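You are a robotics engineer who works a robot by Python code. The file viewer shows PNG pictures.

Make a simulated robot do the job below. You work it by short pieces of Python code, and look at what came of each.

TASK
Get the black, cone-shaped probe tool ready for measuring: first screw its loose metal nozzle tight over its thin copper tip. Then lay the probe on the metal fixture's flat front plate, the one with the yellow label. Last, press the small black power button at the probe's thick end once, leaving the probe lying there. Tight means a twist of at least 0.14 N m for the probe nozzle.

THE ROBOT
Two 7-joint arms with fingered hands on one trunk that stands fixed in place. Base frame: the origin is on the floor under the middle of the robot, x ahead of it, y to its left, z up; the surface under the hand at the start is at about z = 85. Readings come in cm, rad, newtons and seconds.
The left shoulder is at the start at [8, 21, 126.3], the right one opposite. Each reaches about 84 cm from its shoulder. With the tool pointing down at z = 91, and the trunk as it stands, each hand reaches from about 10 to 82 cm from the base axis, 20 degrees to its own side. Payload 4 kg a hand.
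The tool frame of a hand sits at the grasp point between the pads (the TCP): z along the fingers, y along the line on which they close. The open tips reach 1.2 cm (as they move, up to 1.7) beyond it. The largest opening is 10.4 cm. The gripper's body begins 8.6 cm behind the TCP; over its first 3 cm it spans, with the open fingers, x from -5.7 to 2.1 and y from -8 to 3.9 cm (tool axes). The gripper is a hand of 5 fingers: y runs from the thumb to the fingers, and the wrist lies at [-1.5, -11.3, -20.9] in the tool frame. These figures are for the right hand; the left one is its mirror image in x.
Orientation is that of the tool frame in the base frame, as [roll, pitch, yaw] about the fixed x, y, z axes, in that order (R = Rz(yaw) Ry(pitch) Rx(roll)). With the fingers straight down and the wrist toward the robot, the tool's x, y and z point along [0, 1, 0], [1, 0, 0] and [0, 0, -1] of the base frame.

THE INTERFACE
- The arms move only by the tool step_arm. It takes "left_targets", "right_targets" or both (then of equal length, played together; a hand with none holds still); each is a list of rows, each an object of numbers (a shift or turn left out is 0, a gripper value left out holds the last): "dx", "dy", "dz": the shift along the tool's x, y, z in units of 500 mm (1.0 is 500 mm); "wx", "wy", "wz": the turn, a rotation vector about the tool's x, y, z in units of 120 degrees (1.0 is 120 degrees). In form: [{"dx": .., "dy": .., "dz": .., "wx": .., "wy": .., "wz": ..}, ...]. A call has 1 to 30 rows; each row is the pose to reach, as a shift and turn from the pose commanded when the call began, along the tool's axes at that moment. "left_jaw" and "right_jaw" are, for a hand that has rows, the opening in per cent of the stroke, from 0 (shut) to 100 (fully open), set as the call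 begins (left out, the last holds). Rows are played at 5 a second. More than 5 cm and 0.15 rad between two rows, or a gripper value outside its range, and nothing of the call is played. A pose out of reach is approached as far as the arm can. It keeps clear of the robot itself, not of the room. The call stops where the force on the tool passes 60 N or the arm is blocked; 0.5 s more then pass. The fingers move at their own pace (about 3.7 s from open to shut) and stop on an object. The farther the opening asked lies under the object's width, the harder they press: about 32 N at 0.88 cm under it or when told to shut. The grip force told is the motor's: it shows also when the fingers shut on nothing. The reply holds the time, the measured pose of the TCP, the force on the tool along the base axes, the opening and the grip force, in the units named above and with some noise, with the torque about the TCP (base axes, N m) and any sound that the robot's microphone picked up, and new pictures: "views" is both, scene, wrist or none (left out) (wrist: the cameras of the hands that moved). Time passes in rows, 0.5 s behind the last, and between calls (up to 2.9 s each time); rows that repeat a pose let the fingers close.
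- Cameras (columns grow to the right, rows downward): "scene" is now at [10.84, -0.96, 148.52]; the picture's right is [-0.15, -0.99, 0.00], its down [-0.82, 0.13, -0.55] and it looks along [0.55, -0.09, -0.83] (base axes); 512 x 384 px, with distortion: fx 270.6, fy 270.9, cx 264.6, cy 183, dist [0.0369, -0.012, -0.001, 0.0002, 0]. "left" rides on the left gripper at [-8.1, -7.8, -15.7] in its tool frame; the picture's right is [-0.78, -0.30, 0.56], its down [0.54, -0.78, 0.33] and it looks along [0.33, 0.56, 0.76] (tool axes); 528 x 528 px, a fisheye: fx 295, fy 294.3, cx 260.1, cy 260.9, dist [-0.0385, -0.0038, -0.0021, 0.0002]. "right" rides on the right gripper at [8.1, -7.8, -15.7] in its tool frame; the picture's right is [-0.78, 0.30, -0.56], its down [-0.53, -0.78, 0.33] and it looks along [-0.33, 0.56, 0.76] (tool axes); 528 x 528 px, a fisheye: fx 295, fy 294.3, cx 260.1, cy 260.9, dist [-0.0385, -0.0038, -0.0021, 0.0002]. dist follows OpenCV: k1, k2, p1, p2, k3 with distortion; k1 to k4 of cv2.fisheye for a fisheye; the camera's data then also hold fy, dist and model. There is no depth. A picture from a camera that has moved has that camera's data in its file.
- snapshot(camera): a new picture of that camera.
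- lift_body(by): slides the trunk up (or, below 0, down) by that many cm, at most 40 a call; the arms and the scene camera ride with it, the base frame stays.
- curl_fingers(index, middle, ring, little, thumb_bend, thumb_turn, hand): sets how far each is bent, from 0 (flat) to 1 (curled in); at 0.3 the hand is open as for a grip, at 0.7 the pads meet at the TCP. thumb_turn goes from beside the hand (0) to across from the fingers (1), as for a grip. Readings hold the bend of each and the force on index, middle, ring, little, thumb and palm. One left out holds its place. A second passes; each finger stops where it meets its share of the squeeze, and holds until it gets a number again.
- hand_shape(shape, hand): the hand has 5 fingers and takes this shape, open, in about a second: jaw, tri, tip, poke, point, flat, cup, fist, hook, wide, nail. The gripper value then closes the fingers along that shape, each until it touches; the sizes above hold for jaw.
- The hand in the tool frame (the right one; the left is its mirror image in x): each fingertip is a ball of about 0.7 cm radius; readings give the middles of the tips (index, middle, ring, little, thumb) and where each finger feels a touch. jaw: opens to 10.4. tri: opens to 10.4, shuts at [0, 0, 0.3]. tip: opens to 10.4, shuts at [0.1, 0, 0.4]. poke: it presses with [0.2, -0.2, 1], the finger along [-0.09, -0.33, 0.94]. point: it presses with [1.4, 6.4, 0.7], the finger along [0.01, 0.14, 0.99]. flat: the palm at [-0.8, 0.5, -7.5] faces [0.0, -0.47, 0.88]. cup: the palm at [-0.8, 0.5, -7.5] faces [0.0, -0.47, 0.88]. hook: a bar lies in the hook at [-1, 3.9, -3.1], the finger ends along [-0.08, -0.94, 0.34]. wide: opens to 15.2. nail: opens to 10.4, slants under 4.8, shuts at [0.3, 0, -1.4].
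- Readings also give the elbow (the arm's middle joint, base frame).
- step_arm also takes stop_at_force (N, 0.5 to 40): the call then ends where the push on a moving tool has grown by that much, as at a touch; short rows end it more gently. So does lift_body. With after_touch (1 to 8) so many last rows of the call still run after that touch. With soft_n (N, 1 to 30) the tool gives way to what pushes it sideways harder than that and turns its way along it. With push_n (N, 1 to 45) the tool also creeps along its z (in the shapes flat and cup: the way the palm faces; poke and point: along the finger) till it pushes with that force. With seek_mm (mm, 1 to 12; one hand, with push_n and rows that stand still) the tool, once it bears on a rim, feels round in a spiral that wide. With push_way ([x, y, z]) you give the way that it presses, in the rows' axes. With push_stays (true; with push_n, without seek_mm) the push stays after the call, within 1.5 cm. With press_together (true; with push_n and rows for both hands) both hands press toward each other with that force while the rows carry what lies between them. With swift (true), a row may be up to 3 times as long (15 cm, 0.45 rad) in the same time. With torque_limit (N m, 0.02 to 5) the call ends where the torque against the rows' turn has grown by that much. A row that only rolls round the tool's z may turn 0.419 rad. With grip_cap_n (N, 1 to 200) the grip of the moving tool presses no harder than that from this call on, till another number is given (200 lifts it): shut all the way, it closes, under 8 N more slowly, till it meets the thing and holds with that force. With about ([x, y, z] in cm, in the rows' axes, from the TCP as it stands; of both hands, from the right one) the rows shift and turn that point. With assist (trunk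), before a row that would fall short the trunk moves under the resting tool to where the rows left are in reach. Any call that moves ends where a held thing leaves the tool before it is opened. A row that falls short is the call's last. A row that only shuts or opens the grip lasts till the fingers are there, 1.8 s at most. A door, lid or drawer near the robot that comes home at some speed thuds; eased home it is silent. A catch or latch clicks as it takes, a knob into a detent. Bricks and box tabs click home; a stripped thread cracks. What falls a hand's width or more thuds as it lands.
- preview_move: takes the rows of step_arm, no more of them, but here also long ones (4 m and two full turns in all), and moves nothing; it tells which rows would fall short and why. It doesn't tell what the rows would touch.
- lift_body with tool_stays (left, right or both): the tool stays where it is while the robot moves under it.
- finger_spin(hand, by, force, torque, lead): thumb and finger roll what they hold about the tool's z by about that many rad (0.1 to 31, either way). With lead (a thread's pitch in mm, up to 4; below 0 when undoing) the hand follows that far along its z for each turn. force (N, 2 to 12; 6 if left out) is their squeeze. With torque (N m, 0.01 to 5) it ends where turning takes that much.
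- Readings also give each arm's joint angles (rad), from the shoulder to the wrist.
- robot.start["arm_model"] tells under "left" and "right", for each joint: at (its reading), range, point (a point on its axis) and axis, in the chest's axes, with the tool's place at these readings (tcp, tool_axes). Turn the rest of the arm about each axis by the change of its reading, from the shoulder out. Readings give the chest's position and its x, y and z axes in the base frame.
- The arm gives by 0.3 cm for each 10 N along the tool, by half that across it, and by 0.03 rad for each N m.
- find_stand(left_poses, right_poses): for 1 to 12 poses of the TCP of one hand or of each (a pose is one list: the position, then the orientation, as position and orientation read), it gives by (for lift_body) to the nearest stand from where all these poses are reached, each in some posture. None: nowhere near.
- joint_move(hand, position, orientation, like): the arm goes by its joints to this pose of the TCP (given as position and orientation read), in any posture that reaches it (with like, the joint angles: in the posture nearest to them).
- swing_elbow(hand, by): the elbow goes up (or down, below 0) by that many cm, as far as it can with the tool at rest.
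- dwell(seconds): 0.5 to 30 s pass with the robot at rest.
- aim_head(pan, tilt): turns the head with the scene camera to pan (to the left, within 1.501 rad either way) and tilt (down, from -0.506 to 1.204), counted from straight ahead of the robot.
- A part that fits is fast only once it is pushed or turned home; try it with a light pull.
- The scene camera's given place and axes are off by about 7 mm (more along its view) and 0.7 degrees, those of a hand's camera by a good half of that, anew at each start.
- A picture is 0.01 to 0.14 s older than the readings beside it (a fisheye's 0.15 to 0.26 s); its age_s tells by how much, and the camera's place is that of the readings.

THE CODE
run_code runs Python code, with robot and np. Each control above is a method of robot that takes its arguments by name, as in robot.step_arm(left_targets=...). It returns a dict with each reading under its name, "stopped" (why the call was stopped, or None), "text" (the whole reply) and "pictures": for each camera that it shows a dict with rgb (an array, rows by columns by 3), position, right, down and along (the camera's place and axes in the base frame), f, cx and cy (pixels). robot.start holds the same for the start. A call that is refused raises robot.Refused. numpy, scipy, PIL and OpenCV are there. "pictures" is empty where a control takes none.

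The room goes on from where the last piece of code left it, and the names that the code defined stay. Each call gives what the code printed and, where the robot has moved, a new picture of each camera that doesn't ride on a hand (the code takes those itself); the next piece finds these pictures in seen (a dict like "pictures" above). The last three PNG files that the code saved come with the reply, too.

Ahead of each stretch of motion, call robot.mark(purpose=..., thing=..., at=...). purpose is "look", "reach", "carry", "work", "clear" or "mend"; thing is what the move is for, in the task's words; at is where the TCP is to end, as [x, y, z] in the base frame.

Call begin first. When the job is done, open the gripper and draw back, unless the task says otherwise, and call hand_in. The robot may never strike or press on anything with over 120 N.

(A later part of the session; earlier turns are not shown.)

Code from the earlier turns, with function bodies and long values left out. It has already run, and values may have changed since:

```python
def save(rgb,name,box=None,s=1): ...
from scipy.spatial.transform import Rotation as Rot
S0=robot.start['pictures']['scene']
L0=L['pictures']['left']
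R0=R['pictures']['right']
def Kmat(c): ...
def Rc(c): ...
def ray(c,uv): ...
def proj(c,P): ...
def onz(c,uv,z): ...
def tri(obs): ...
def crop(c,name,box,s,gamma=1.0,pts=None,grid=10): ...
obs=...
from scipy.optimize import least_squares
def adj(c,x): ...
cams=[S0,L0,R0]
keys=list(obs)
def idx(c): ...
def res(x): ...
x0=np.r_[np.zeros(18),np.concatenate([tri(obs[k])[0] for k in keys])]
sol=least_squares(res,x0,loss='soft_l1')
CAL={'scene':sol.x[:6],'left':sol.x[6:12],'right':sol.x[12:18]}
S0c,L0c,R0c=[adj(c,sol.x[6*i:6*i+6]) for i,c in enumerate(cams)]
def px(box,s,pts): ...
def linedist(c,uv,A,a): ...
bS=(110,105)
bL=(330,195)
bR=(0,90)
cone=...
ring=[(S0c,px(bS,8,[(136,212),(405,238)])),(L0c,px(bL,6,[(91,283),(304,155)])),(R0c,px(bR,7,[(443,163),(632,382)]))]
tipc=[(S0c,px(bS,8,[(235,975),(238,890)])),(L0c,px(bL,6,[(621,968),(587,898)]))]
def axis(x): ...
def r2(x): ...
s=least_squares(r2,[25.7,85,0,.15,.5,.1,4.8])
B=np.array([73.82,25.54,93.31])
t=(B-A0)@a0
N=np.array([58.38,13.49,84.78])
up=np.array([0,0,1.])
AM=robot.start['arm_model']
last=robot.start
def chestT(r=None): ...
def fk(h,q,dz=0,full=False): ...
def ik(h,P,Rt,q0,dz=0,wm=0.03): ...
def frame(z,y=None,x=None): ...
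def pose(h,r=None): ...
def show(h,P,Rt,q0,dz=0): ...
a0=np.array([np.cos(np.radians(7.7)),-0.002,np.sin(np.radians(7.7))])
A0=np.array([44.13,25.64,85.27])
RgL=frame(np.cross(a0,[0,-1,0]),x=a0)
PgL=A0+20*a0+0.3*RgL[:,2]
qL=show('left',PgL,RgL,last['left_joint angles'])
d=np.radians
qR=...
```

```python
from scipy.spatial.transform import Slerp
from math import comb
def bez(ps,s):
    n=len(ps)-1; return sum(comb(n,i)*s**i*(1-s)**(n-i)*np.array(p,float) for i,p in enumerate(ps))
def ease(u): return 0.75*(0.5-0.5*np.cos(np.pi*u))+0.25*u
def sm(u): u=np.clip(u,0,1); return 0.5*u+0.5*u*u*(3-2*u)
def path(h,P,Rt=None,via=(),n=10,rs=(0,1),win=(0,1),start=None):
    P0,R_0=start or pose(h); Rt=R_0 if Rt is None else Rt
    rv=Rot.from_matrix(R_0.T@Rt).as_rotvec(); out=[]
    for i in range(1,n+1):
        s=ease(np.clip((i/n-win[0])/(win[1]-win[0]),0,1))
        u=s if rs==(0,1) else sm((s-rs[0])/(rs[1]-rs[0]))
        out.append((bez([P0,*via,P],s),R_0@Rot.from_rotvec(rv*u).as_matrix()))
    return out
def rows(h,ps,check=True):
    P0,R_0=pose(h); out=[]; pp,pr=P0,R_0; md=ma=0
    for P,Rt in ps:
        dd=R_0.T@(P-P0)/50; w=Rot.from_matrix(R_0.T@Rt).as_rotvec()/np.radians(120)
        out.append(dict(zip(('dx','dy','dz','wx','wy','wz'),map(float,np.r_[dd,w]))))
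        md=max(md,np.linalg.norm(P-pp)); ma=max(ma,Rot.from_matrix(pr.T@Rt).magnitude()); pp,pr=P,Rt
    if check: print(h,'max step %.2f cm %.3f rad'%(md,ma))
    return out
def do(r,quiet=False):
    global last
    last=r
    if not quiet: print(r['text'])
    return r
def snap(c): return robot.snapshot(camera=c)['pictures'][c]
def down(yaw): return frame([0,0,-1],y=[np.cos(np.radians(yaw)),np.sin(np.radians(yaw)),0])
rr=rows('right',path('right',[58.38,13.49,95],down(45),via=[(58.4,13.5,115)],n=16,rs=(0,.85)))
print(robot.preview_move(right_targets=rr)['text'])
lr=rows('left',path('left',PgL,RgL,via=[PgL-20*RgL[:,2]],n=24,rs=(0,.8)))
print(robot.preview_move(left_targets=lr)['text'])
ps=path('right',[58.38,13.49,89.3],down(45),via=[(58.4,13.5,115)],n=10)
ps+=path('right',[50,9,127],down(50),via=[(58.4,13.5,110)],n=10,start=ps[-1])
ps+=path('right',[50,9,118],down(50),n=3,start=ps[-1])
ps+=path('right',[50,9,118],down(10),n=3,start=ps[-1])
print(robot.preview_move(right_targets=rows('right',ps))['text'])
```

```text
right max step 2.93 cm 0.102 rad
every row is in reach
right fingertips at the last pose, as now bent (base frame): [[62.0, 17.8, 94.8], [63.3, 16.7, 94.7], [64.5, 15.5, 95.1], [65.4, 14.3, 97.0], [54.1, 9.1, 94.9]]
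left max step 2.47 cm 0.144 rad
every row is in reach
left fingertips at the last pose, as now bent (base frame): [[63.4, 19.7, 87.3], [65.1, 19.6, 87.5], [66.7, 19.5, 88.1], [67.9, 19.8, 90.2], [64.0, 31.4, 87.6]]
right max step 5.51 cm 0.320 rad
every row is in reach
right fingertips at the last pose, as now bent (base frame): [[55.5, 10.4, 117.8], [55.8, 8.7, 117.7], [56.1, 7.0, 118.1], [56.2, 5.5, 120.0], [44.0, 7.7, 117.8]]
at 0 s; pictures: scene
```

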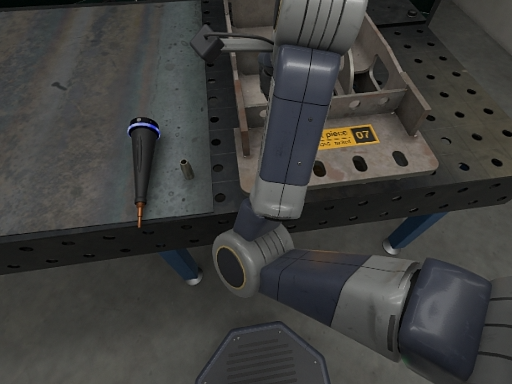

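```python
robot.mark(purpose='reach',thing='metal nozzle',at=[58.4,13.5,89.3])
do(robot.hand_shape(shape='tip',hand='right'),True)
rr=rows('right',path('right',[58.38,13.49,95],down(45),via=[(58.4,13.5,115)],n=16,rs=(0,.85)))
r=do(robot.step_arm(right_targets=rr,right_jaw=50,views='both'))
R1=snap('right'); L1=snap('left'); S1=snap('scene'); st1=last
crop(R1,'r.png',(0,0,528,528),2,0.8,grid=50,pts=proj(adj(R1,CAL['right']),[[58.38,13.49,91.36],[58.38,13.49,84.78]]))
crop(L1,'l.png',(300,130,528,380),4,0.7,grid=20)
```

```text
right max step 2.93 cm 0.102 rad
time_s: 4.7
left_position: [50.62, 34.14, 125.96]
left_orientation: [-3.138, 0.003, 1.572]
left_contact_force: [-0.2, 0.3, -0.5]
left_wrist_torque: [-0.02, -0.04, 0.02]
left_width: 10.36
left_gripper_force: 0.0
left_shape: jaw
left_bend: [0.3, 0.3, 0.3, 0.3, 0.3, 0.97]
left_finger forces: [0.1, 0.0, 0.0, 0.0, 0.0, 0.0]
left_fingertips: [[-0.56, 5.73, 0.33], [1.12, 5.9, 0.34], [2.9, 5.98, -0.06], [4.32, 5.69, -1.86], [0.04, -5.89, 0.24]]
left_joint angles: [0.834, 1.44, -0.494, 1.553, 0.969, -2.016, 0.248]
left_elbow: [27.09, 43.63, 120.42]
right_position: [58.51, 13.46, 94.98]
right_orientation: [3.139, 0.002, 2.356]
right_contact_force: [0.1, -0.4, 0.6]
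right_wrist_torque: [0.01, 0.03, -0.04]
right_width: 4.94
right_gripper_force: 0.0
right_shape: tip
right_bend: [0.5, 0.93, 0.95, 0.96, 0.51, 1.0]
right_finger forces: [0.0, 0.0, 0.0, 0.0, 0.1, 0.0]
right_fingertips: [[-0.02, 3.26, 0.45], [-0.89, -0.43, -4.73], [-2.5, -0.69, -5.6], [-3.61, -0.76, -6.2], [-0.03, -3.43, 0.29]]
right_joint angles: [-0.873, 0.983, 0.768, 0.99, -0.29, -1.21, -0.574]
right_elbow: [22.87, -1.51, 108.57]
right joints allow a turn about the tool's z of: [1.571, -0.873]
trunk travel left (down, up): [-63.8, 20.2]
chest position: [0.34, 0.19, 126.36]
chest axes: [[1.0, 0.0, -0.0028], [0.0, 1.0, -0.0017], [0.0028, 0.0017, 1.0]]
head pan, tilt: [-0.154, 0.983]
at 5 s; pictures: scene, r.png, l.png
```

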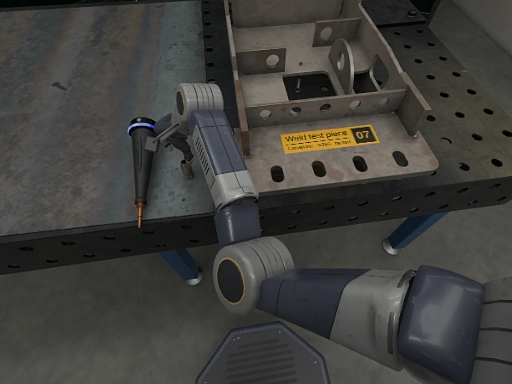

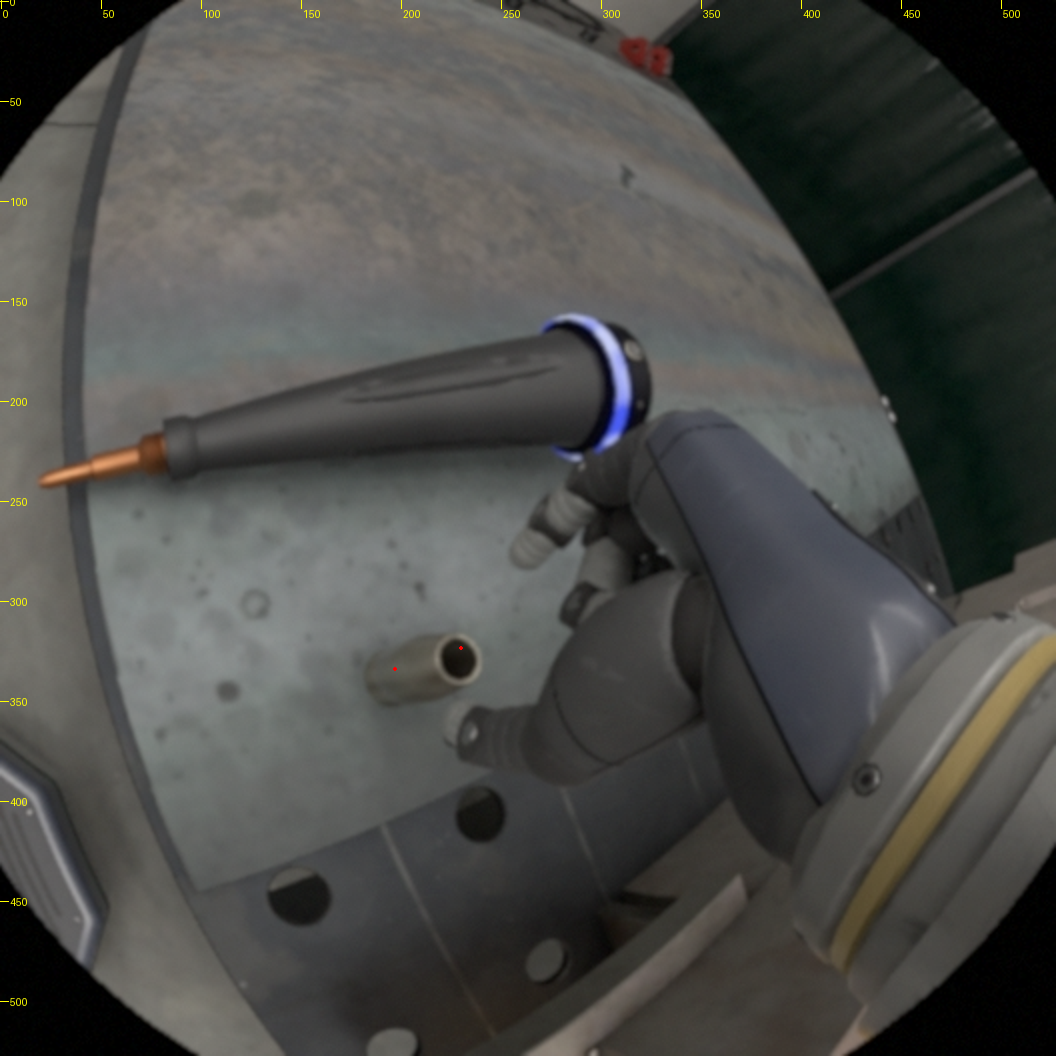

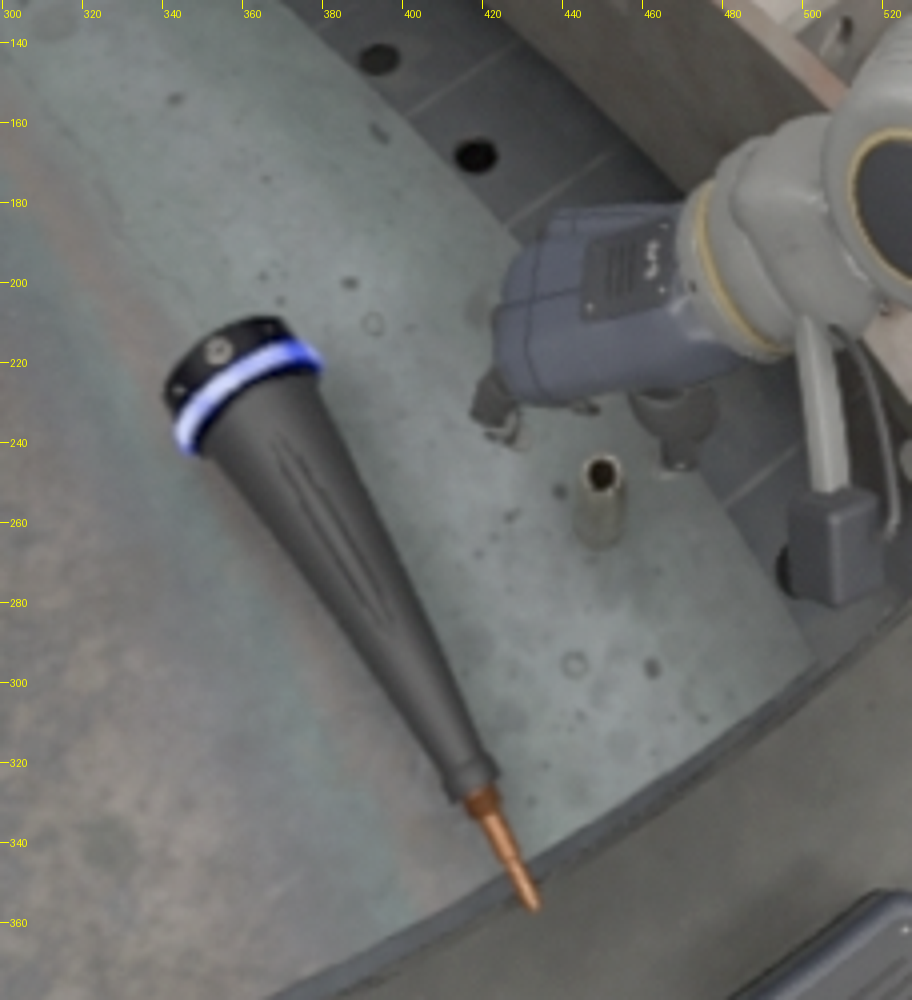

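```python
R1c=adj(R1,CAL['right'])
def tips(h,r=None):
    P,Rt=pose(h,r); return (Rt@np.array((r or last)[h+'_fingertips']).T).T+P
crop(R1,'r.png',(170,240,300,390),7,0.6,pts=np.r_[proj(R1c,tips('right')[[0,4]])])
crop(R1,'r2.png',(10,140,340,470),3.2,0.6,grid=20)
crop(S1,'a.png',(220,70,450,210),4.6,0.8,grid=20)
```

```text
at 5 s; pictures: r.png, r2.png, a.png
```

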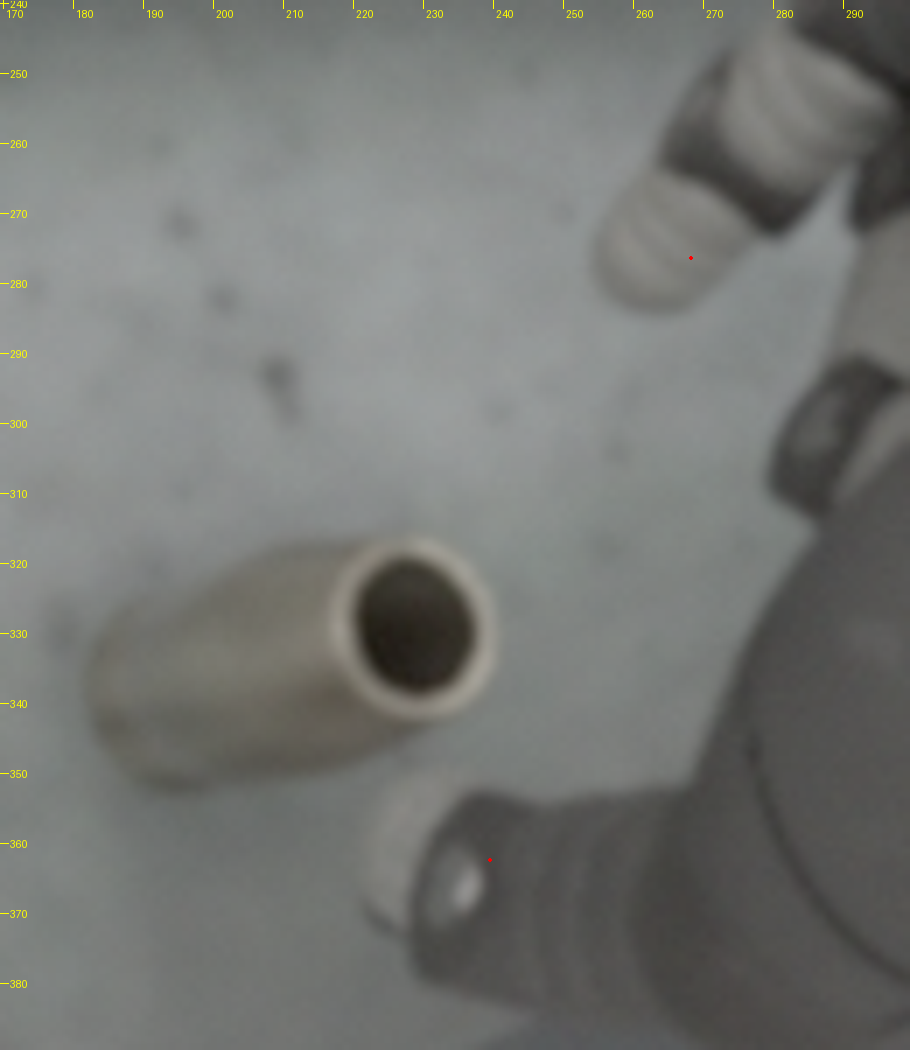

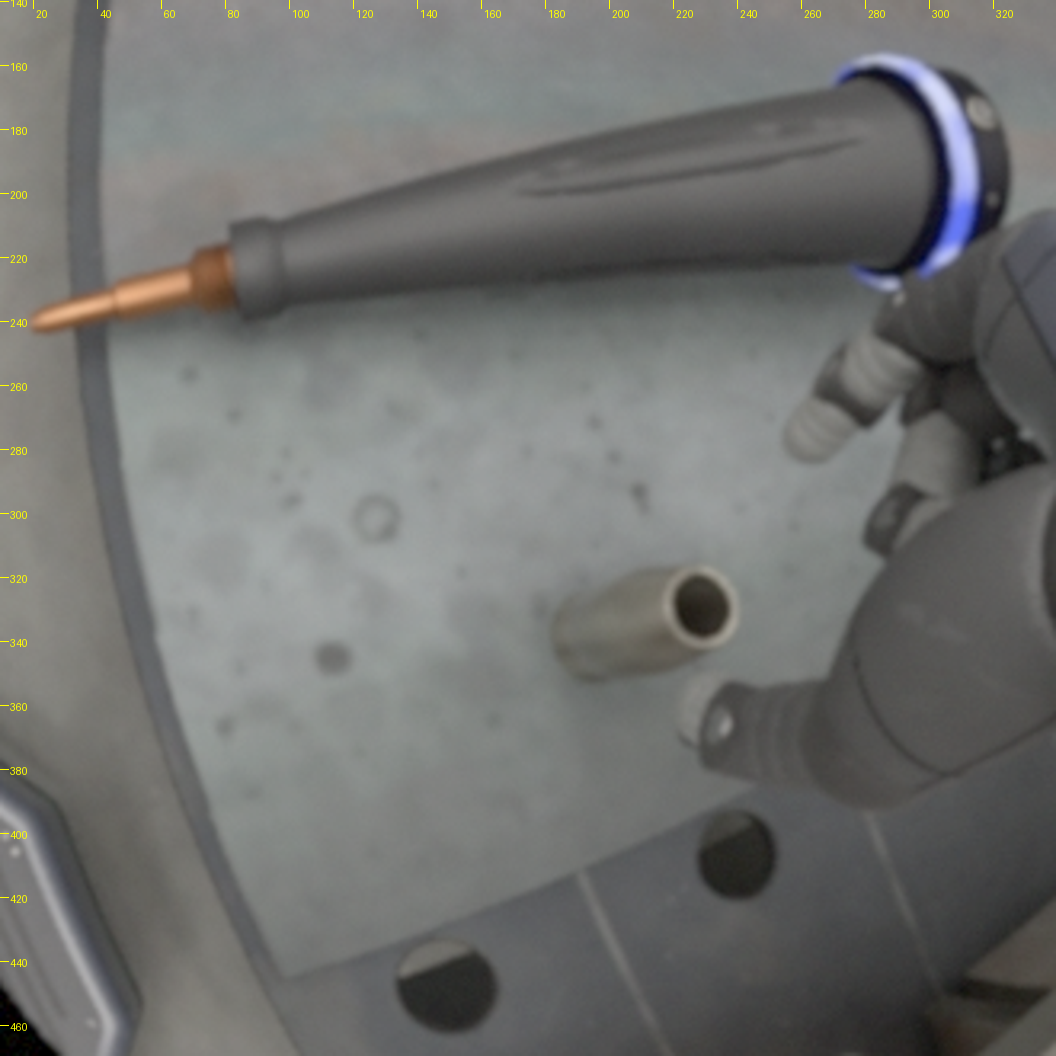

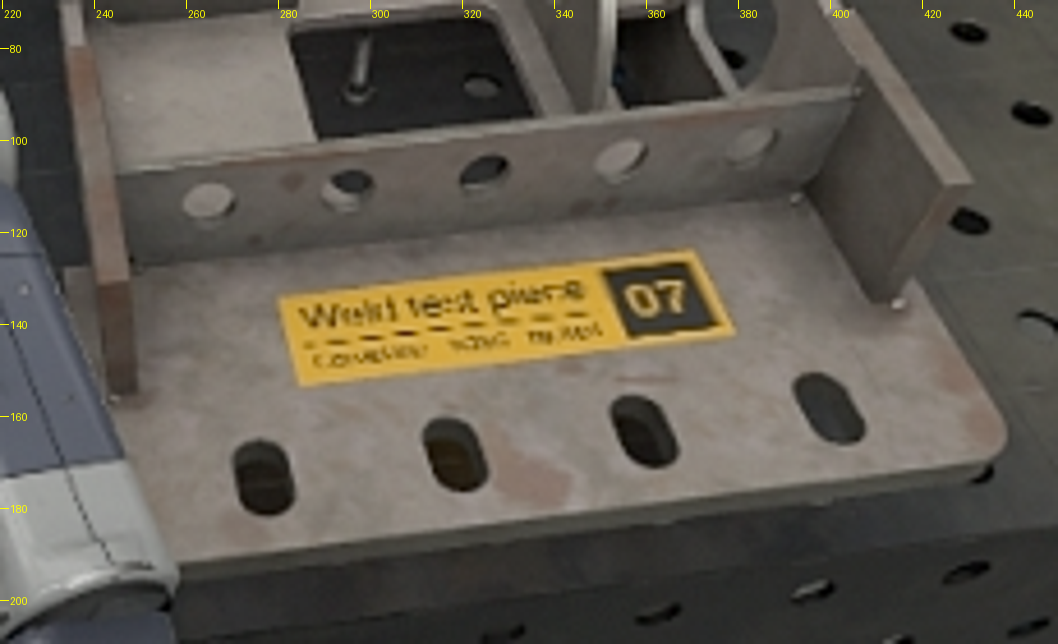

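```python
for c,n in ((S0,'scene'),(S1,'scene'),(L0,'left'),(L1,'left'),(R0,'right'),(R1,'right')): c['name']=n
def snap(n):
    c=robot.snapshot(camera=n)['pictures'][n]; c['name']=n; return c
b=(10,140)
for k,p in dict(button=(980,112),tip=(34,324),s1=(377,519),s4=(333,658),h4=(447,985),h3=(737,854)).items(): obs[k].append((R1,px(b,3.2,[p])[0]))
obs['noz'].append((R1,(228.7,328.9)))
b1=(220,70); b0=(90,190)
obs['label_fl']=[(S1,px(b1,4.6,[(278,297)])[0]),(R0,px(b0,3.4,[(480,302)])[0])]
obs['label_nl']=[(S1,px(b1,4.6,[(300,387)])[0]),(R0,px(b0,3.4,[(424,433)])[0])]
obs['slot1']=[(S1,px(b1,4.6,[(264,477)])[0]),(R0,px(b0,3.4,[(304,525)])[0])]
obs['label_nr']=[(S1,px(b1,4.6,[(736,334)])[0]),(R0,px(b0,3.4,[(830,645)])[0])]
obs.pop('ribtop2',None)
def bundle(extra=None):
    keys=list(obs); names=['scene','left','right']
    views=[]
    for k in keys:
        for c,uv in obs[k]:
            if not any(c is v for v in views): views.append(c)
    nv=len(views); vi=lambda c:[i for i,v in enumerate(views) if v is c][0]
    def res(x):
        cs=[adj(v,x[6*names.index(v['name']):][:6]+x[18+6*i:][:6]) for i,v in enumerate(views)]
        P=x[18+6*nv:].reshape(-1,3); r=[]
        for j,k in enumerate(keys):
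            for c,uv in obs[k]: r+=list((proj(cs[vi(c)],P[j])[0]-uv)/0.5)
        for i,s in enumerate([1,.55,.55]): r+=list(x[6*i:6*i+3]/(0.45*s))+list(x[6*i+3:6*i+6]/(0.008*s))
        for i in range(nv): r+=list(x[18+6*i:][:3]/0.08)+list(x[21+6*i:][:3]/0.002)
        zs=np.array([P[keys.index(k)][2] for k in('s1','s2','s3','s4')]); r+=list((zs-zs.mean())/0.03); r.append((zs.mean()-85)/0.4)
        zs=np.array([P[keys.index(k)][2] for k in('h1','h2','h3','h4')]); r+=list((zs-zs.mean())/0.03)
        return np.array(r)
    x0=np.r_[np.zeros(18+6*nv),np.concatenate([tri(obs[k])[0] for k in keys])]
    sol=least_squares(res,x0,loss='soft_l1'); print(sol.cost); print(sol.x[:18+6*nv].reshape(-1,6).round(4))
    PT=dict(zip(keys,sol.x[18+6*nv:].reshape(-1,3)))
    for k in keys: print(k,PT[k].round(2))
    return {n:sol.x[6*i:6*i+6] for i,n in enumerate(names)},PT
CAL,PT=bundle()
cc=lambda c: adj(c,CAL[c['name']])
print(proj(cc(R1),tips('right')[[0,4]]),proj(R1,tips('right')[[0,4]]))
print(onz(cc(R1),(228.7,328.9),PT['noz'][2]))
```

```text
14.499367422897482
[[ 0.0319 -0.4209  0.659  -0.005   0.0011 -0.0031]
 [ 0.1886  0.1008 -0.3296 -0.0021  0.004  -0.0015]
 [ 0.2816  0.0329  0.2496 -0.0017  0.0014  0.0015]
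 [ 0.0081 -0.0066  0.0147 -0.0004  0.0003 -0.    ]
 [ 0.016   0.0098 -0.0214 -0.0004  0.0006 -0.0003]
 [-0.0071 -0.0031 -0.0027  0.0002 -0.0002 -0.0002]
 [ 0.0034  0.0298 -0.0316 -0.0002 -0.0003 -0.0008]
 [ 0.0164 -0.0257  0.0595 -0.0001  0.0006  0.0012]]
weld [54.99 -2.86 94.68]
label_nr [ 54.54 -38.31  94.66]
slot3 [ 49.   -31.18  94.07]
slot4 [ 48.82 -41.52  94.28]
corner [64.32 -0.97 96.33]
h1 [80.21  5.03 84.58]
h2 [70.22  5.06 84.58]
h3 [60.17  5.03 84.58]
h4 [50.09  5.03 84.58]
ribtop [ 55.01  -2.59 103.85]
noz [58.17 13.05 91.69]
button [73.44 25.11 93.6 ]
tip [43.94 25.18 85.53]
s1 [53.   17.91 85.12]
s2 [77.63 16.39 85.12]
s3 [74.63 16.8  85.12]
s4 [50.63 14.62 85.12]
label_fl [ 61.44 -13.11  94.45]
label_nl [ 54.8  -13.17  94.2 ]
slot1 [ 48.8  -10.01  94.53]
[[265.91217425 275.16854084]
 [236.3136755  361.94888619]] [[270.14326538 275.95962737]
 [241.42093165 361.64839959]]
[58.12105169 13.0173504  91.68520088]
at 5 s; pictures: none, as the robot has not moved
```

```python
robot.mark(purpose='reach',thing='metal nozzle',at=[58.13,13.05,90.2])
rr=rows('right',path('right',[58.13,13.07,90.2],down(45),via=[(58.13,13.07,93)],n=6))
r=do(robot.step_arm(right_targets=rr,right_jaw=36,stop_at_force=5),True)
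def rep(h,r=None):
    r=r or last
    print('t',r['time_s'],'stopped:',r['stopped'])
    for k in r:
        if k.startswith(h) or 'sound' in k or 'hear' in k: print(' ',k,r[k])
rep('right')
R2=snap('right'); L2=snap('left')
P,Rt=pose('right')
def circ(C,a,r,n=24):
    a=np.array(a,float); a/=np.linalg.norm(a); u=np.cross(a,[0.3,0.9,0.1]); u/=np.linalg.norm(u); v=np.cross(a,u)
    return np.array([np.array(C)+r*(np.cos(t)*u+np.sin(t)*v) for t in np.linspace(0,2*np.pi,n,endpoint=False)])
crop(R2,'r.png',(170,250,310,390),7,0.6,pts=proj(cc(R2),np.r_[tips('right')[[0,4]],circ(P-1.5*Rt[:,2],Rt[:,2],1.02),circ(P+5.1*Rt[:,2],Rt[:,2],1.3)]))
crop(L2,'l.png',(400,200,500,300),8,0.6)
```

```text
right max step 1.14 cm 0.001 rad
t 7.8 stopped: None
  right_position [57.85, 12.9, 90.24]
  right_orientation [3.139, 0.002, 2.356]
  right_contact_force [-0.3, 0.3, 0.2]
  right_wrist_torque [0.02, 0.02, 0.02]
  right_width 3.67
  right_gripper_force 0.1
  right_shape tip
  right_bend [0.55, 0.93, 0.95, 0.96, 0.56, 1.0]
  right_finger forces [0.1, 0.0, 0.0, 0.0, 0.0, 0.0]
  right_fingertips [[0.01, 2.62, 0.34], [-0.89, -0.43, -4.73], [-2.5, -0.69, -5.6], [-3.7, -0.84, -6.24], [-0.05, -2.66, 0.31]]
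  right_joint angles [-0.883, 0.911, 0.81, 0.962, -0.258, -1.112, -0.607]
  right_elbow [21.4, -2.66, 106.67]
  right joints allow a turn about the tool's z of [1.571, -0.873]
at 8 s; pictures: scene, r.png, l.png
```

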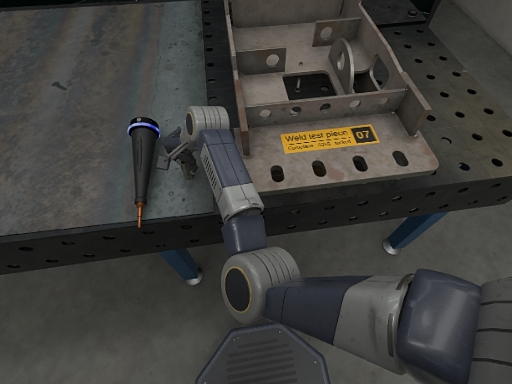

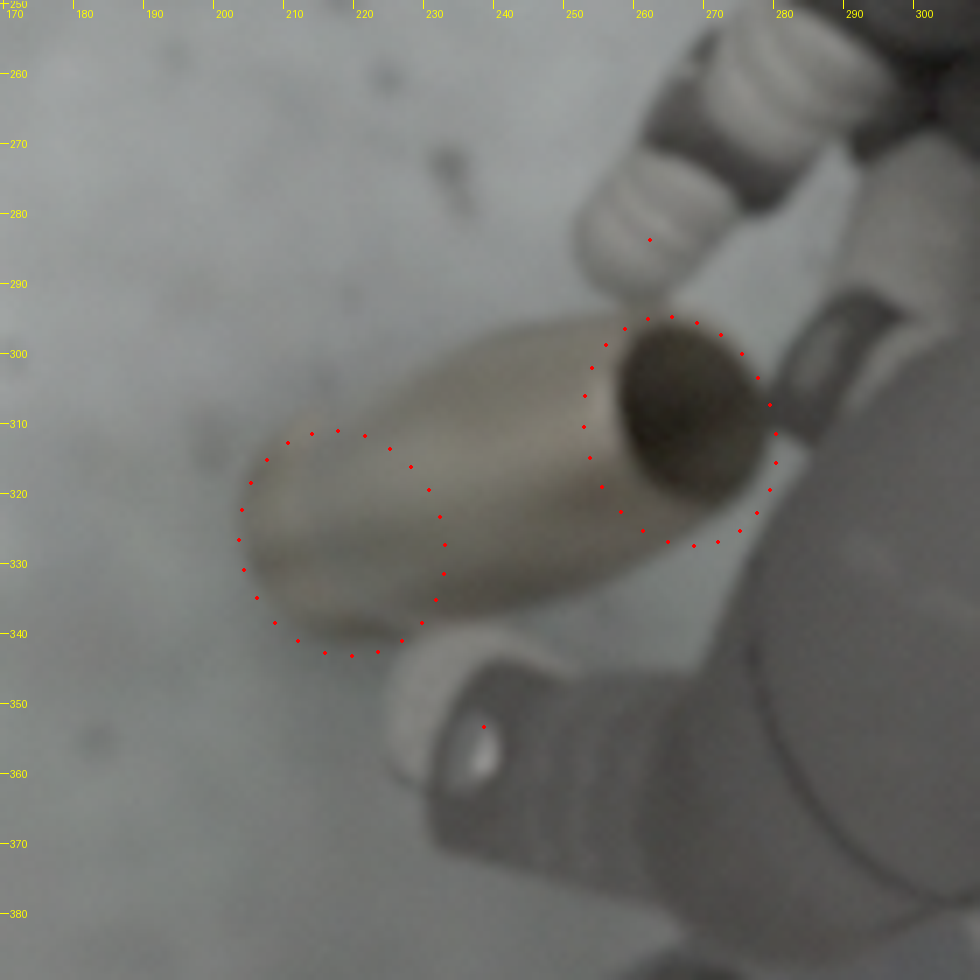

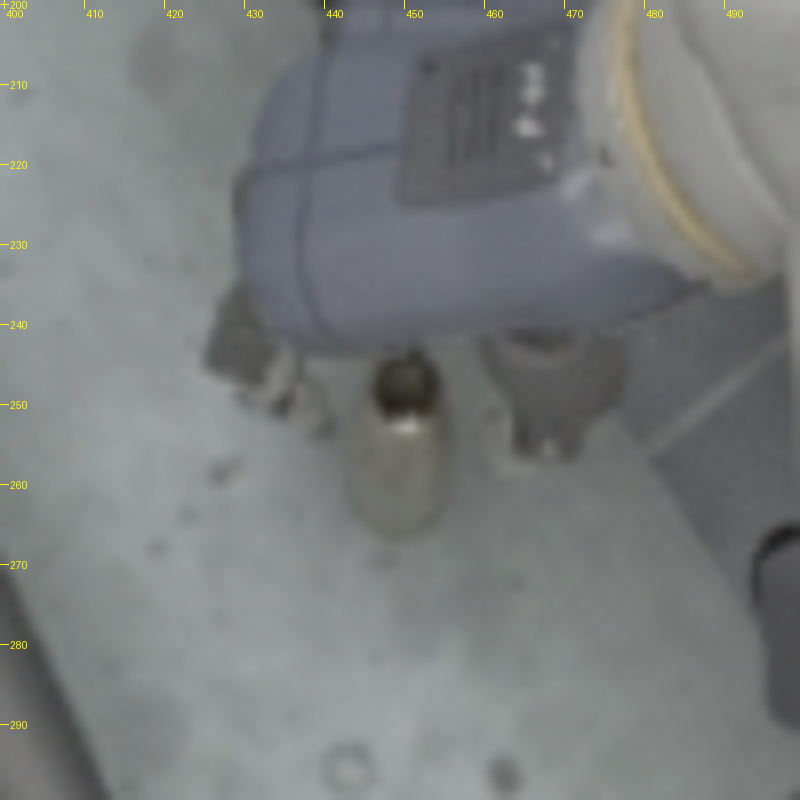

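```python
Pn=onz(cc(R2),(268.3,308.7),91.69); print(Pn, Rt.T@(Pn-P), tri([(cc(R2),(268.3,308.7)),(cc(L2),(450.1,248)),(cc(R1),(228.7,328.9))]))
tgt=np.array([0.5*(Pn[0]+58.13),0.5*(Pn[1]+13.03),90.2])
rr=rows('right',[(tgt,Rt)]*7)
r=do(robot.step_arm(right_targets=rr,right_jaw=0,grip_cap_n=12),True); rep('right')
R3=snap('right'); L3=snap('left'); P,Rt=pose('right')
crop(R3,'r.png',(170,250,310,390),7,0.6,pts=proj(cc(R3),np.r_[tips('right')[[0,4]],circ(P-1.5*Rt[:,2],Rt[:,2],1.02),circ(P+5.1*Rt[:,2],Rt[:,2],1.3)]))
crop(L3,'l.png',(400,200,500,300),8,0.6)
```

```text
[58.03195007 13.00653555 91.69      ] [-0.05618634  0.20775888 -1.44935675] (array([58.3 , 13.01, 91.34]), [0.01, 0.02, 0.01])
right max step 0.26 cm 0.000 rad
t 9.6 stopped: None
  right_position [58.2, 13.17, 90.23]
  right_orientation [3.139, 0.002, 2.356]
  right_contact_force [0.5, 0.8, 1.3]
  right_mean force [0.02, -0.14, 0.06]
  right_wrist_torque [0.02, -0.05, 0.0]
  right_width 2.06
  right_gripper_force 11.8
  right_shape tip
  right_bend [0.62, 0.98, 1.0, 1.0, 0.63, 1.0]
  right_finger forces [10.6, 0.0, 0.1, 0.1, 10.1, 0.0]
  right_fingertips [[0.07, 1.75, 0.41], [-0.87, -0.26, -5.48], [-2.37, -0.78, -6.29], [-3.58, -0.76, -6.7], [0.02, -1.83, 0.32]]
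  right_touch [[0.01, 1.3, 0.47], None, None, None, [-0.11, -1.17, 0.41]]
  right_joint angles [-0.873, 0.92, 0.806, 0.944, -0.26, -1.105, -0.609]
  right_elbow [21.99, -2.08, 107.07]
  right joints allow a turn about the tool's z of [1.571, -0.873]
at 10 s; pictures: scene, r.png, l.png
```

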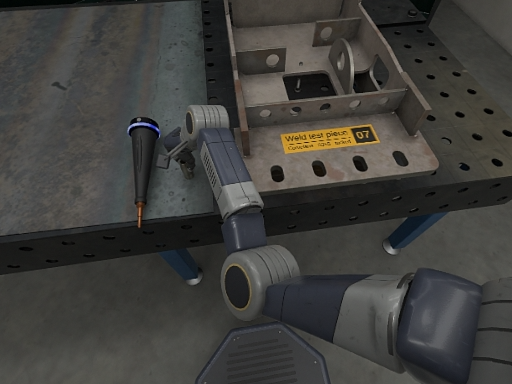

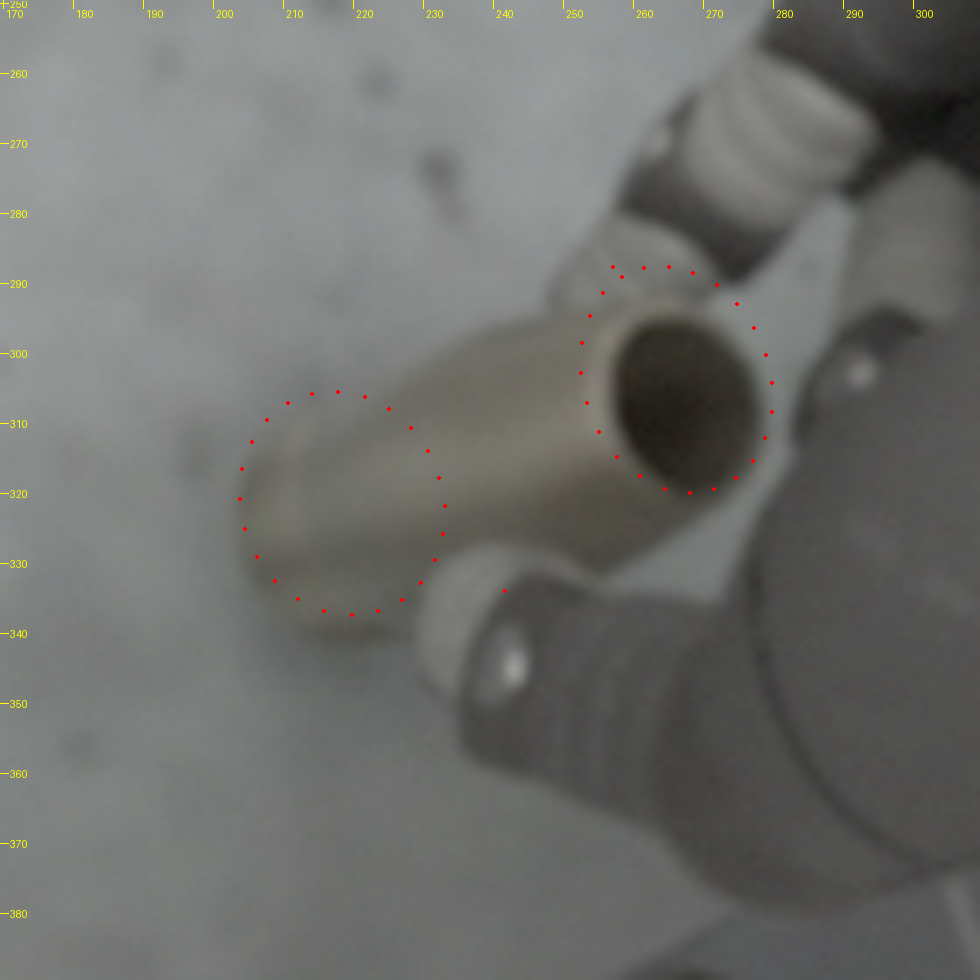

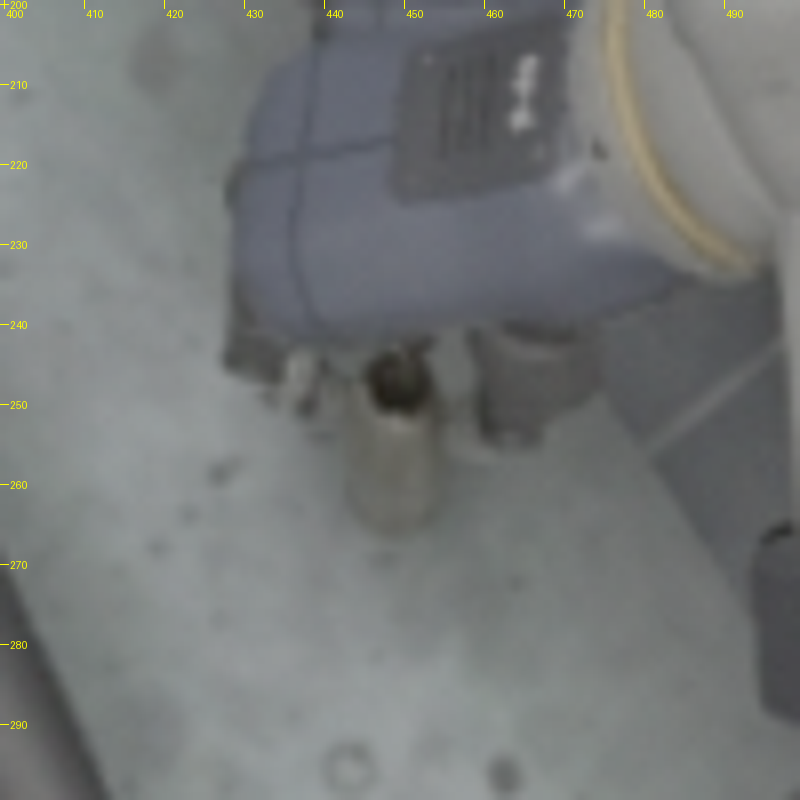

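```python
print(R2['position'],R3['position'])
def mount(c,h,r):
    P,Rt=pose(h,r); return Rt.T@(c['position']-P),Rt.T@Rc(c)
for c,h,r_ in ((R0,'right',robot.start),(R1,'right',st1),(R3,'right',last),(L0,'left',robot.start),(L3,'left',last)):
    m=mount(c,h,r_); print(h,m[0].round(2),m[1].T.round(4).tolist())
def orth(M):
    u,_,v=np.linalg.svd(M); return u@v
MT={'right':mount(R1,'right',st1),'left':mount(L0,'left',robot.start)}
def snap(n):
    c=dict(robot.snapshot(camera=n)['pictures'][n]); c['name']=n
    if n in MT:
        P,Rt=pose(n); M=Rt@orth(MT[n][1]); p=P+Rt@MT[n][0]
        if np.linalg.norm(p-c['position'])>0.6: print('cam pose differs',p,c['position'])
        c['position']=p; c['right'],c['down'],c['along']=M[:,0],M[:,1],M[:,2]; c['tool']=(P,Rt)
    return c
# probe axis with refined cameras
S0c,L0c,R0c,R1c=map(cc,(S0,L0,R0,R1))
m={0:S0c,1:L0c,2:R0c}
cone=[(m[i],ps) for i,(c,ps) in enumerate(cone[:3])]+[(R1c,px((10,140),3.2,[(300,211),(480,160),(680,113),(820,85),(300,304),(480,283),(680,268),(830,264)]))]
ring=[(m[i],ps) for i,(c,ps) in enumerate(ring[:3])]+[(R1c,px((10,140),3.2,[(885,53),(890,290)]))]
tipc=[(m[i],ps) for i,(c,ps) in enumerate(tipc[:2])]+[(R1c,px((10,140),3.2,[(40,322),(115,302),(190,283)]))]
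s=least_squares(r2,[25.7,85,0,.15,.5,.1,4.8]); print(s.x.round(3),np.std(s.fun))
A0,a0=axis(s.x); A0=A0-0.2*a0; print(A0,a0,np.degrees(np.arcsin(a0[2])))
print([tuple(float(v) for v in np.round(linedist(R1c,p,A0,a0),2)) for p in px((10,140),3.2,[(30,325),(110,290),(116,316),(120,284),(187,268),(192,299),(190,257),(205,247),(229,243),(232,308),(230,222),(240,320),(275,217)])])
RgL=frame(np.cross(a0,[0,-1,0]),x=a0); PgL=A0+20.5*a0+0.2*RgL[:,2]; print(PgL)
t=(PT['button']-A0)@a0; print('button',t,PT['button']-A0-t*a0)
```

```text
[ 46.56  13.21 105.91] [ 46.71  13.05 105.96]
right [  8.02  -7.79 -15.64] [[-0.7782, 0.2932, -0.5553], [-0.5324, -0.777, 0.3358], [-0.3331, 0.5571, 0.7608]]
right [  8.21  -7.91 -15.67] [[-0.7768, 0.2951, -0.5564], [-0.5339, -0.777, 0.3333], [-0.334, 0.556, 0.7612]]
right [  8.01  -8.17 -15.77] [[-0.7772, 0.2946, -0.5561], [-0.5332, -0.7776, 0.3333], [-0.3341, 0.5554, 0.7614]]
left [ -8.04  -7.66 -15.76] [[-0.7752, -0.2979, 0.5571], [0.5371, -0.7749, 0.3331], [0.3324, 0.5575, 0.7607]]
left [ -8.02  -7.66 -15.77] [[-0.7757, -0.2978, 0.5565], [0.5369, -0.7749, 0.3336], [0.3317, 0.5575, 0.761]]
[25.181 85.643 -0.001  0.127  0.288  0.108  4.391] 0.111037001821085
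[43.9315911  25.18117274 85.61737552] [ 0.99204448 -0.00081961  0.12588517] 7.231875895786929
[(-0.21, -0.06), (2.49, 0.31), (2.55, -0.42), (2.83, 0.4), (4.92, 0.41), (4.92, -0.45), (5.05, 0.68), (5.54, 0.86), (6.26, 0.83), (6.06, -0.94), (6.37, 1.39), (6.24, -1.31), (7.7, 1.28)]
[64.29368001 25.16437073 87.99961247]
button 30.279798466743536 [-0.52950129 -0.04533699  4.17246676]
at 10 s; pictures: none, as the robot has not moved
```

```python
MT['right']=(np.array([8.1,-7.8,-15.7]),orth(MT['right'][1])); MT['left']=(np.array([-8.1,-7.8,-15.7]),orth(MT['left'][1]))
meas=pose
CMD={'right':(np.array([58.15,13.1,90.2]),down(45)),'left':(np.array([50.66,34.16,125.98]),meas('left')[1])}
def pose(h,r=None): return meas(h,r) if r is not None else (CMD[h][0].copy(),CMD[h][1].copy())
def go(left=None,right=None,**kw):
    if left: kw['left_targets']=rows('left',left)
    if right: kw['right_targets']=rows('right',right)
    r=do(robot.step_arm(**kw),True)
    for h,ps in (('left',left),('right',right)):
        if ps:
            CMD[h]=(np.array(ps[-1][0],float),ps[-1][1])
            if r['stopped'] or 'push_n' in kw or 'soft_n' in kw or np.linalg.norm(meas(h,r)[0]-CMD[h][0])>0.6: CMD[h]=meas(h,r); print('resync',h)
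            rep(h); print('  cmd',CMD[h][0].round(2))
    return r
robot.mark(purpose='carry',thing='metal nozzle (right hand), while the left hand reaches for the probe',at=[50,9,126.5])
n=24
pr=path('right',[50,9,126.5],down(45),via=[(58.15,13.1,106),(53,9,120)],n=n,win=(0,.9))
pre=PgL-7*RgL[:,2]
pl=path('left',pre,RgL,via=[(56,34,124),PgL-22*RgL[:,2]+[0,1,0]],n=n,win=(0.12,1))
rv=Rot.from_matrix(CMD['left'][1].T@RgL).as_rotvec()
pl=[(p,CMD['left'][1]@Rot.from_rotvec(rv*sm((i+1)/(n*0.82))).as_matrix()) for i,(p,_) in enumerate(pl)]
t=robot.preview_move(left_targets=rows('left',pl),right_targets=rows('right',pr))['text']; print(t)
if t.startswith('every row'):
    go(left=pl,right=pr,left_jaw=80)
    L4=snap('left'); R4=snap('right'); S4=snap('scene')
    crop(L4,'l.png',(0,0,528,528),2,0.7,grid=50,pts=proj(cc(L4),np.r_[circ(A0+28.6*a0,a0,4.39),circ(A0+6.3*a0,a0,1.35),[A0,PT['button']],tips('left')]))
    P,Rt=pose('right')
    crop(R4,'r.png',(0,0,528,528),2,0.7,grid=50,pts=proj(cc(R4),np.r_[tips('right')[[0,4]],circ(P-1.5*Rt[:,2],Rt[:,2],1.02),circ(P+5.1*Rt[:,2],Rt[:,2],1.3)]))
```

```text
left max step 2.74 cm 0.100 rad
right max step 2.70 cm 0.000 rad
every row is in reach
left fingertips at the last pose, as now bent (base frame): [[62.8, 19.2, 94.6], [64.5, 19.1, 94.8], [66.1, 19.0, 95.4], [67.4, 19.3, 97.4], [63.4, 30.9, 94.8]]
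right fingertips at the last pose, as now bent (base frame): [[51.1, 10.2, 126.1], [50.4, 8.0, 132.0], [51.1, 6.6, 132.8], [52.0, 5.8, 133.3], [48.7, 7.6, 126.2]]
left max step 2.74 cm 0.100 rad
right max step 2.70 cm 0.000 rad
t 14.9 stopped: None
  left_position [63.52, 25.15, 95.09]
  left_orientation [-3.142, -0.125, -0.003]
  left_contact_force [-0.6, -0.1, 0.2]
  left_wrist_torque [-0.02, 0.0, 0.04]
  left_width 8.33
  left_gripper_force 0.0
  left_shape jaw
  left_bend [0.38, 0.38, 0.38, 0.38, 0.38, 0.98]
  left_finger forces [0.0, 0.0, 0.1, 0.0, 0.1, 0.1]
  left_fingertips [[-0.65, 4.9, 0.45], [1.1, 4.74, 0.46], [2.72, 4.87, -0.04], [4.27, 4.9, -1.39], [0.02, -4.89, 0.23]]
  left_joint angles [0.464, 1.213, -0.819, 0.511, 1.407, -1.538, -1.724]
  left_elbow [31.79, 34.76, 114.33]
  left joints allow a turn about the tool's z of [0.175, -3.84]
  cmd [63.41 25.16 94.94]
t 14.9 stopped: None
  right_position [50.07, 8.93, 126.57]
  right_orientation [-3.14, -0.003, 2.355]
  right_contact_force [0.0, 0.0, -0.1]
  right_wrist_torque [-0.02, 0.01, 0.01]
  right_width 2.07
  right_gripper_force 11.9
  right_shape tip
  right_bend [0.62, 1.0, 1.0, 1.0, 0.63, 1.0]
  right_finger forces [10.1, 0.0, 0.0, 0.0, 10.3, 0.0]
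  right_fingertips [[0.07, 1.75, 0.41], [-0.83, -0.19, -5.73], [-2.59, -0.37, -6.54], [-3.64, -0.47, -7.07], [0.05, -1.84, 0.33]]
  right_touch [[0.08, 1.27, 0.51], None, None, None, [0.06, -1.2, 0.29]]
  right_joint angles [-0.901, 1.52, 0.555, 1.285, -0.531, -1.993, -0.529]
  right_elbow [25.72, 3.47, 123.2]
  right joints allow a turn about the tool's z of [1.571, -0.524]
  cmd [ 50.    9.  126.5]
at 15 s; pictures: scene, l.png, r.png
```

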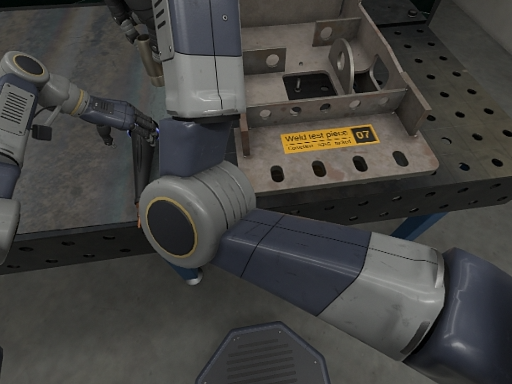

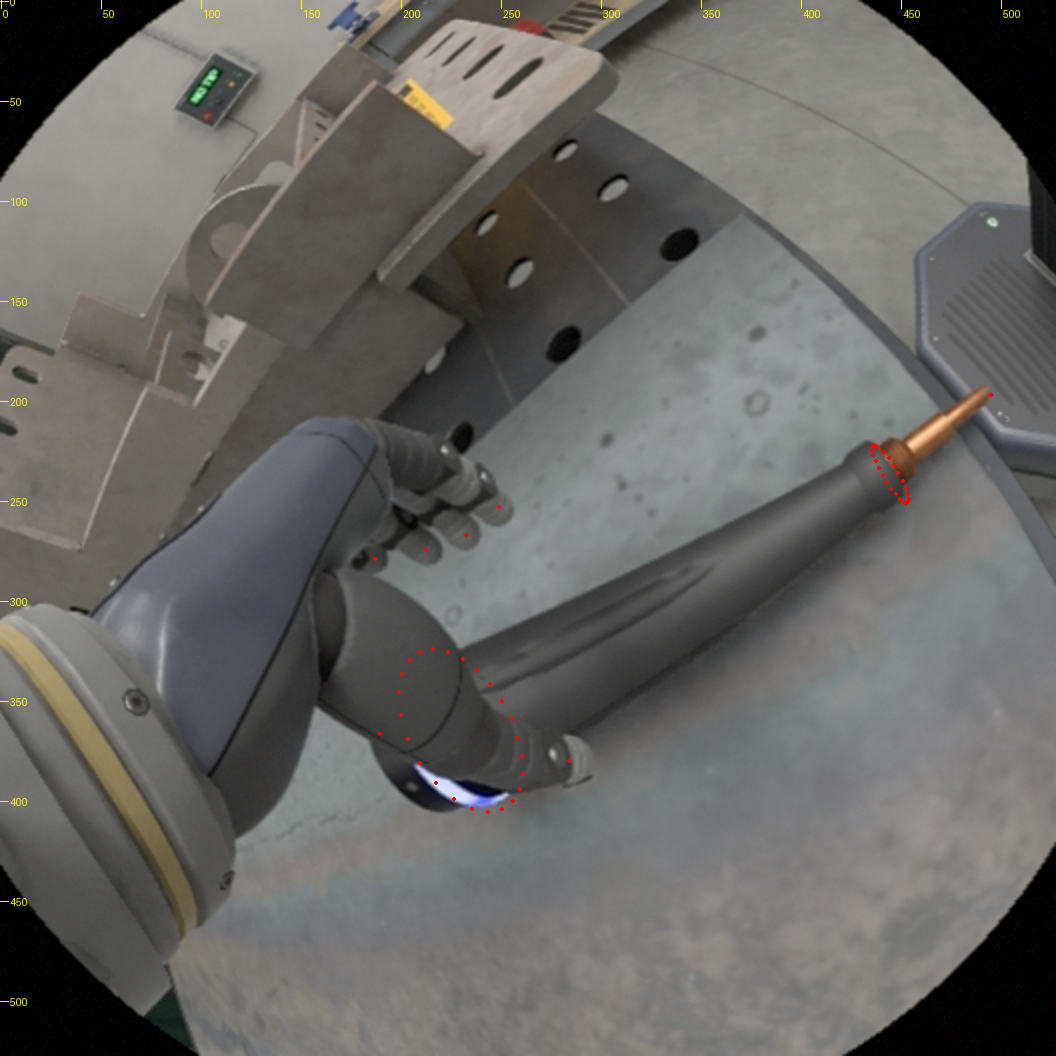

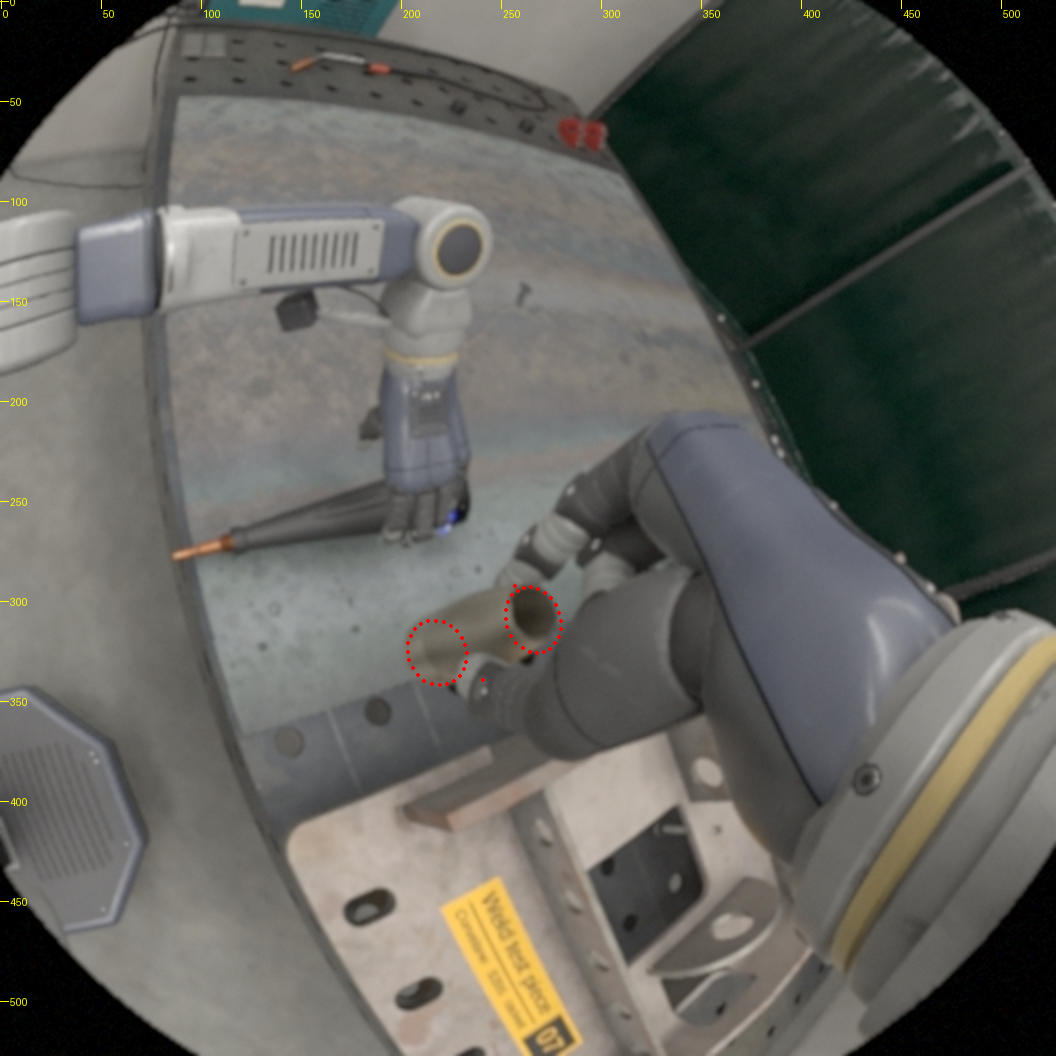

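```python
crop(L4,'l.png',(260,90,510,280),4,0.7,grid=20)
crop(R4,'r.png',(80,260,330,528),4,0.7,grid=20)
crop(L4,'l2.png',(80,0,320,180),4.4,0.8,grid=20)
```

```text
at 15 s; pictures: l.png, r.png, l2.png
```

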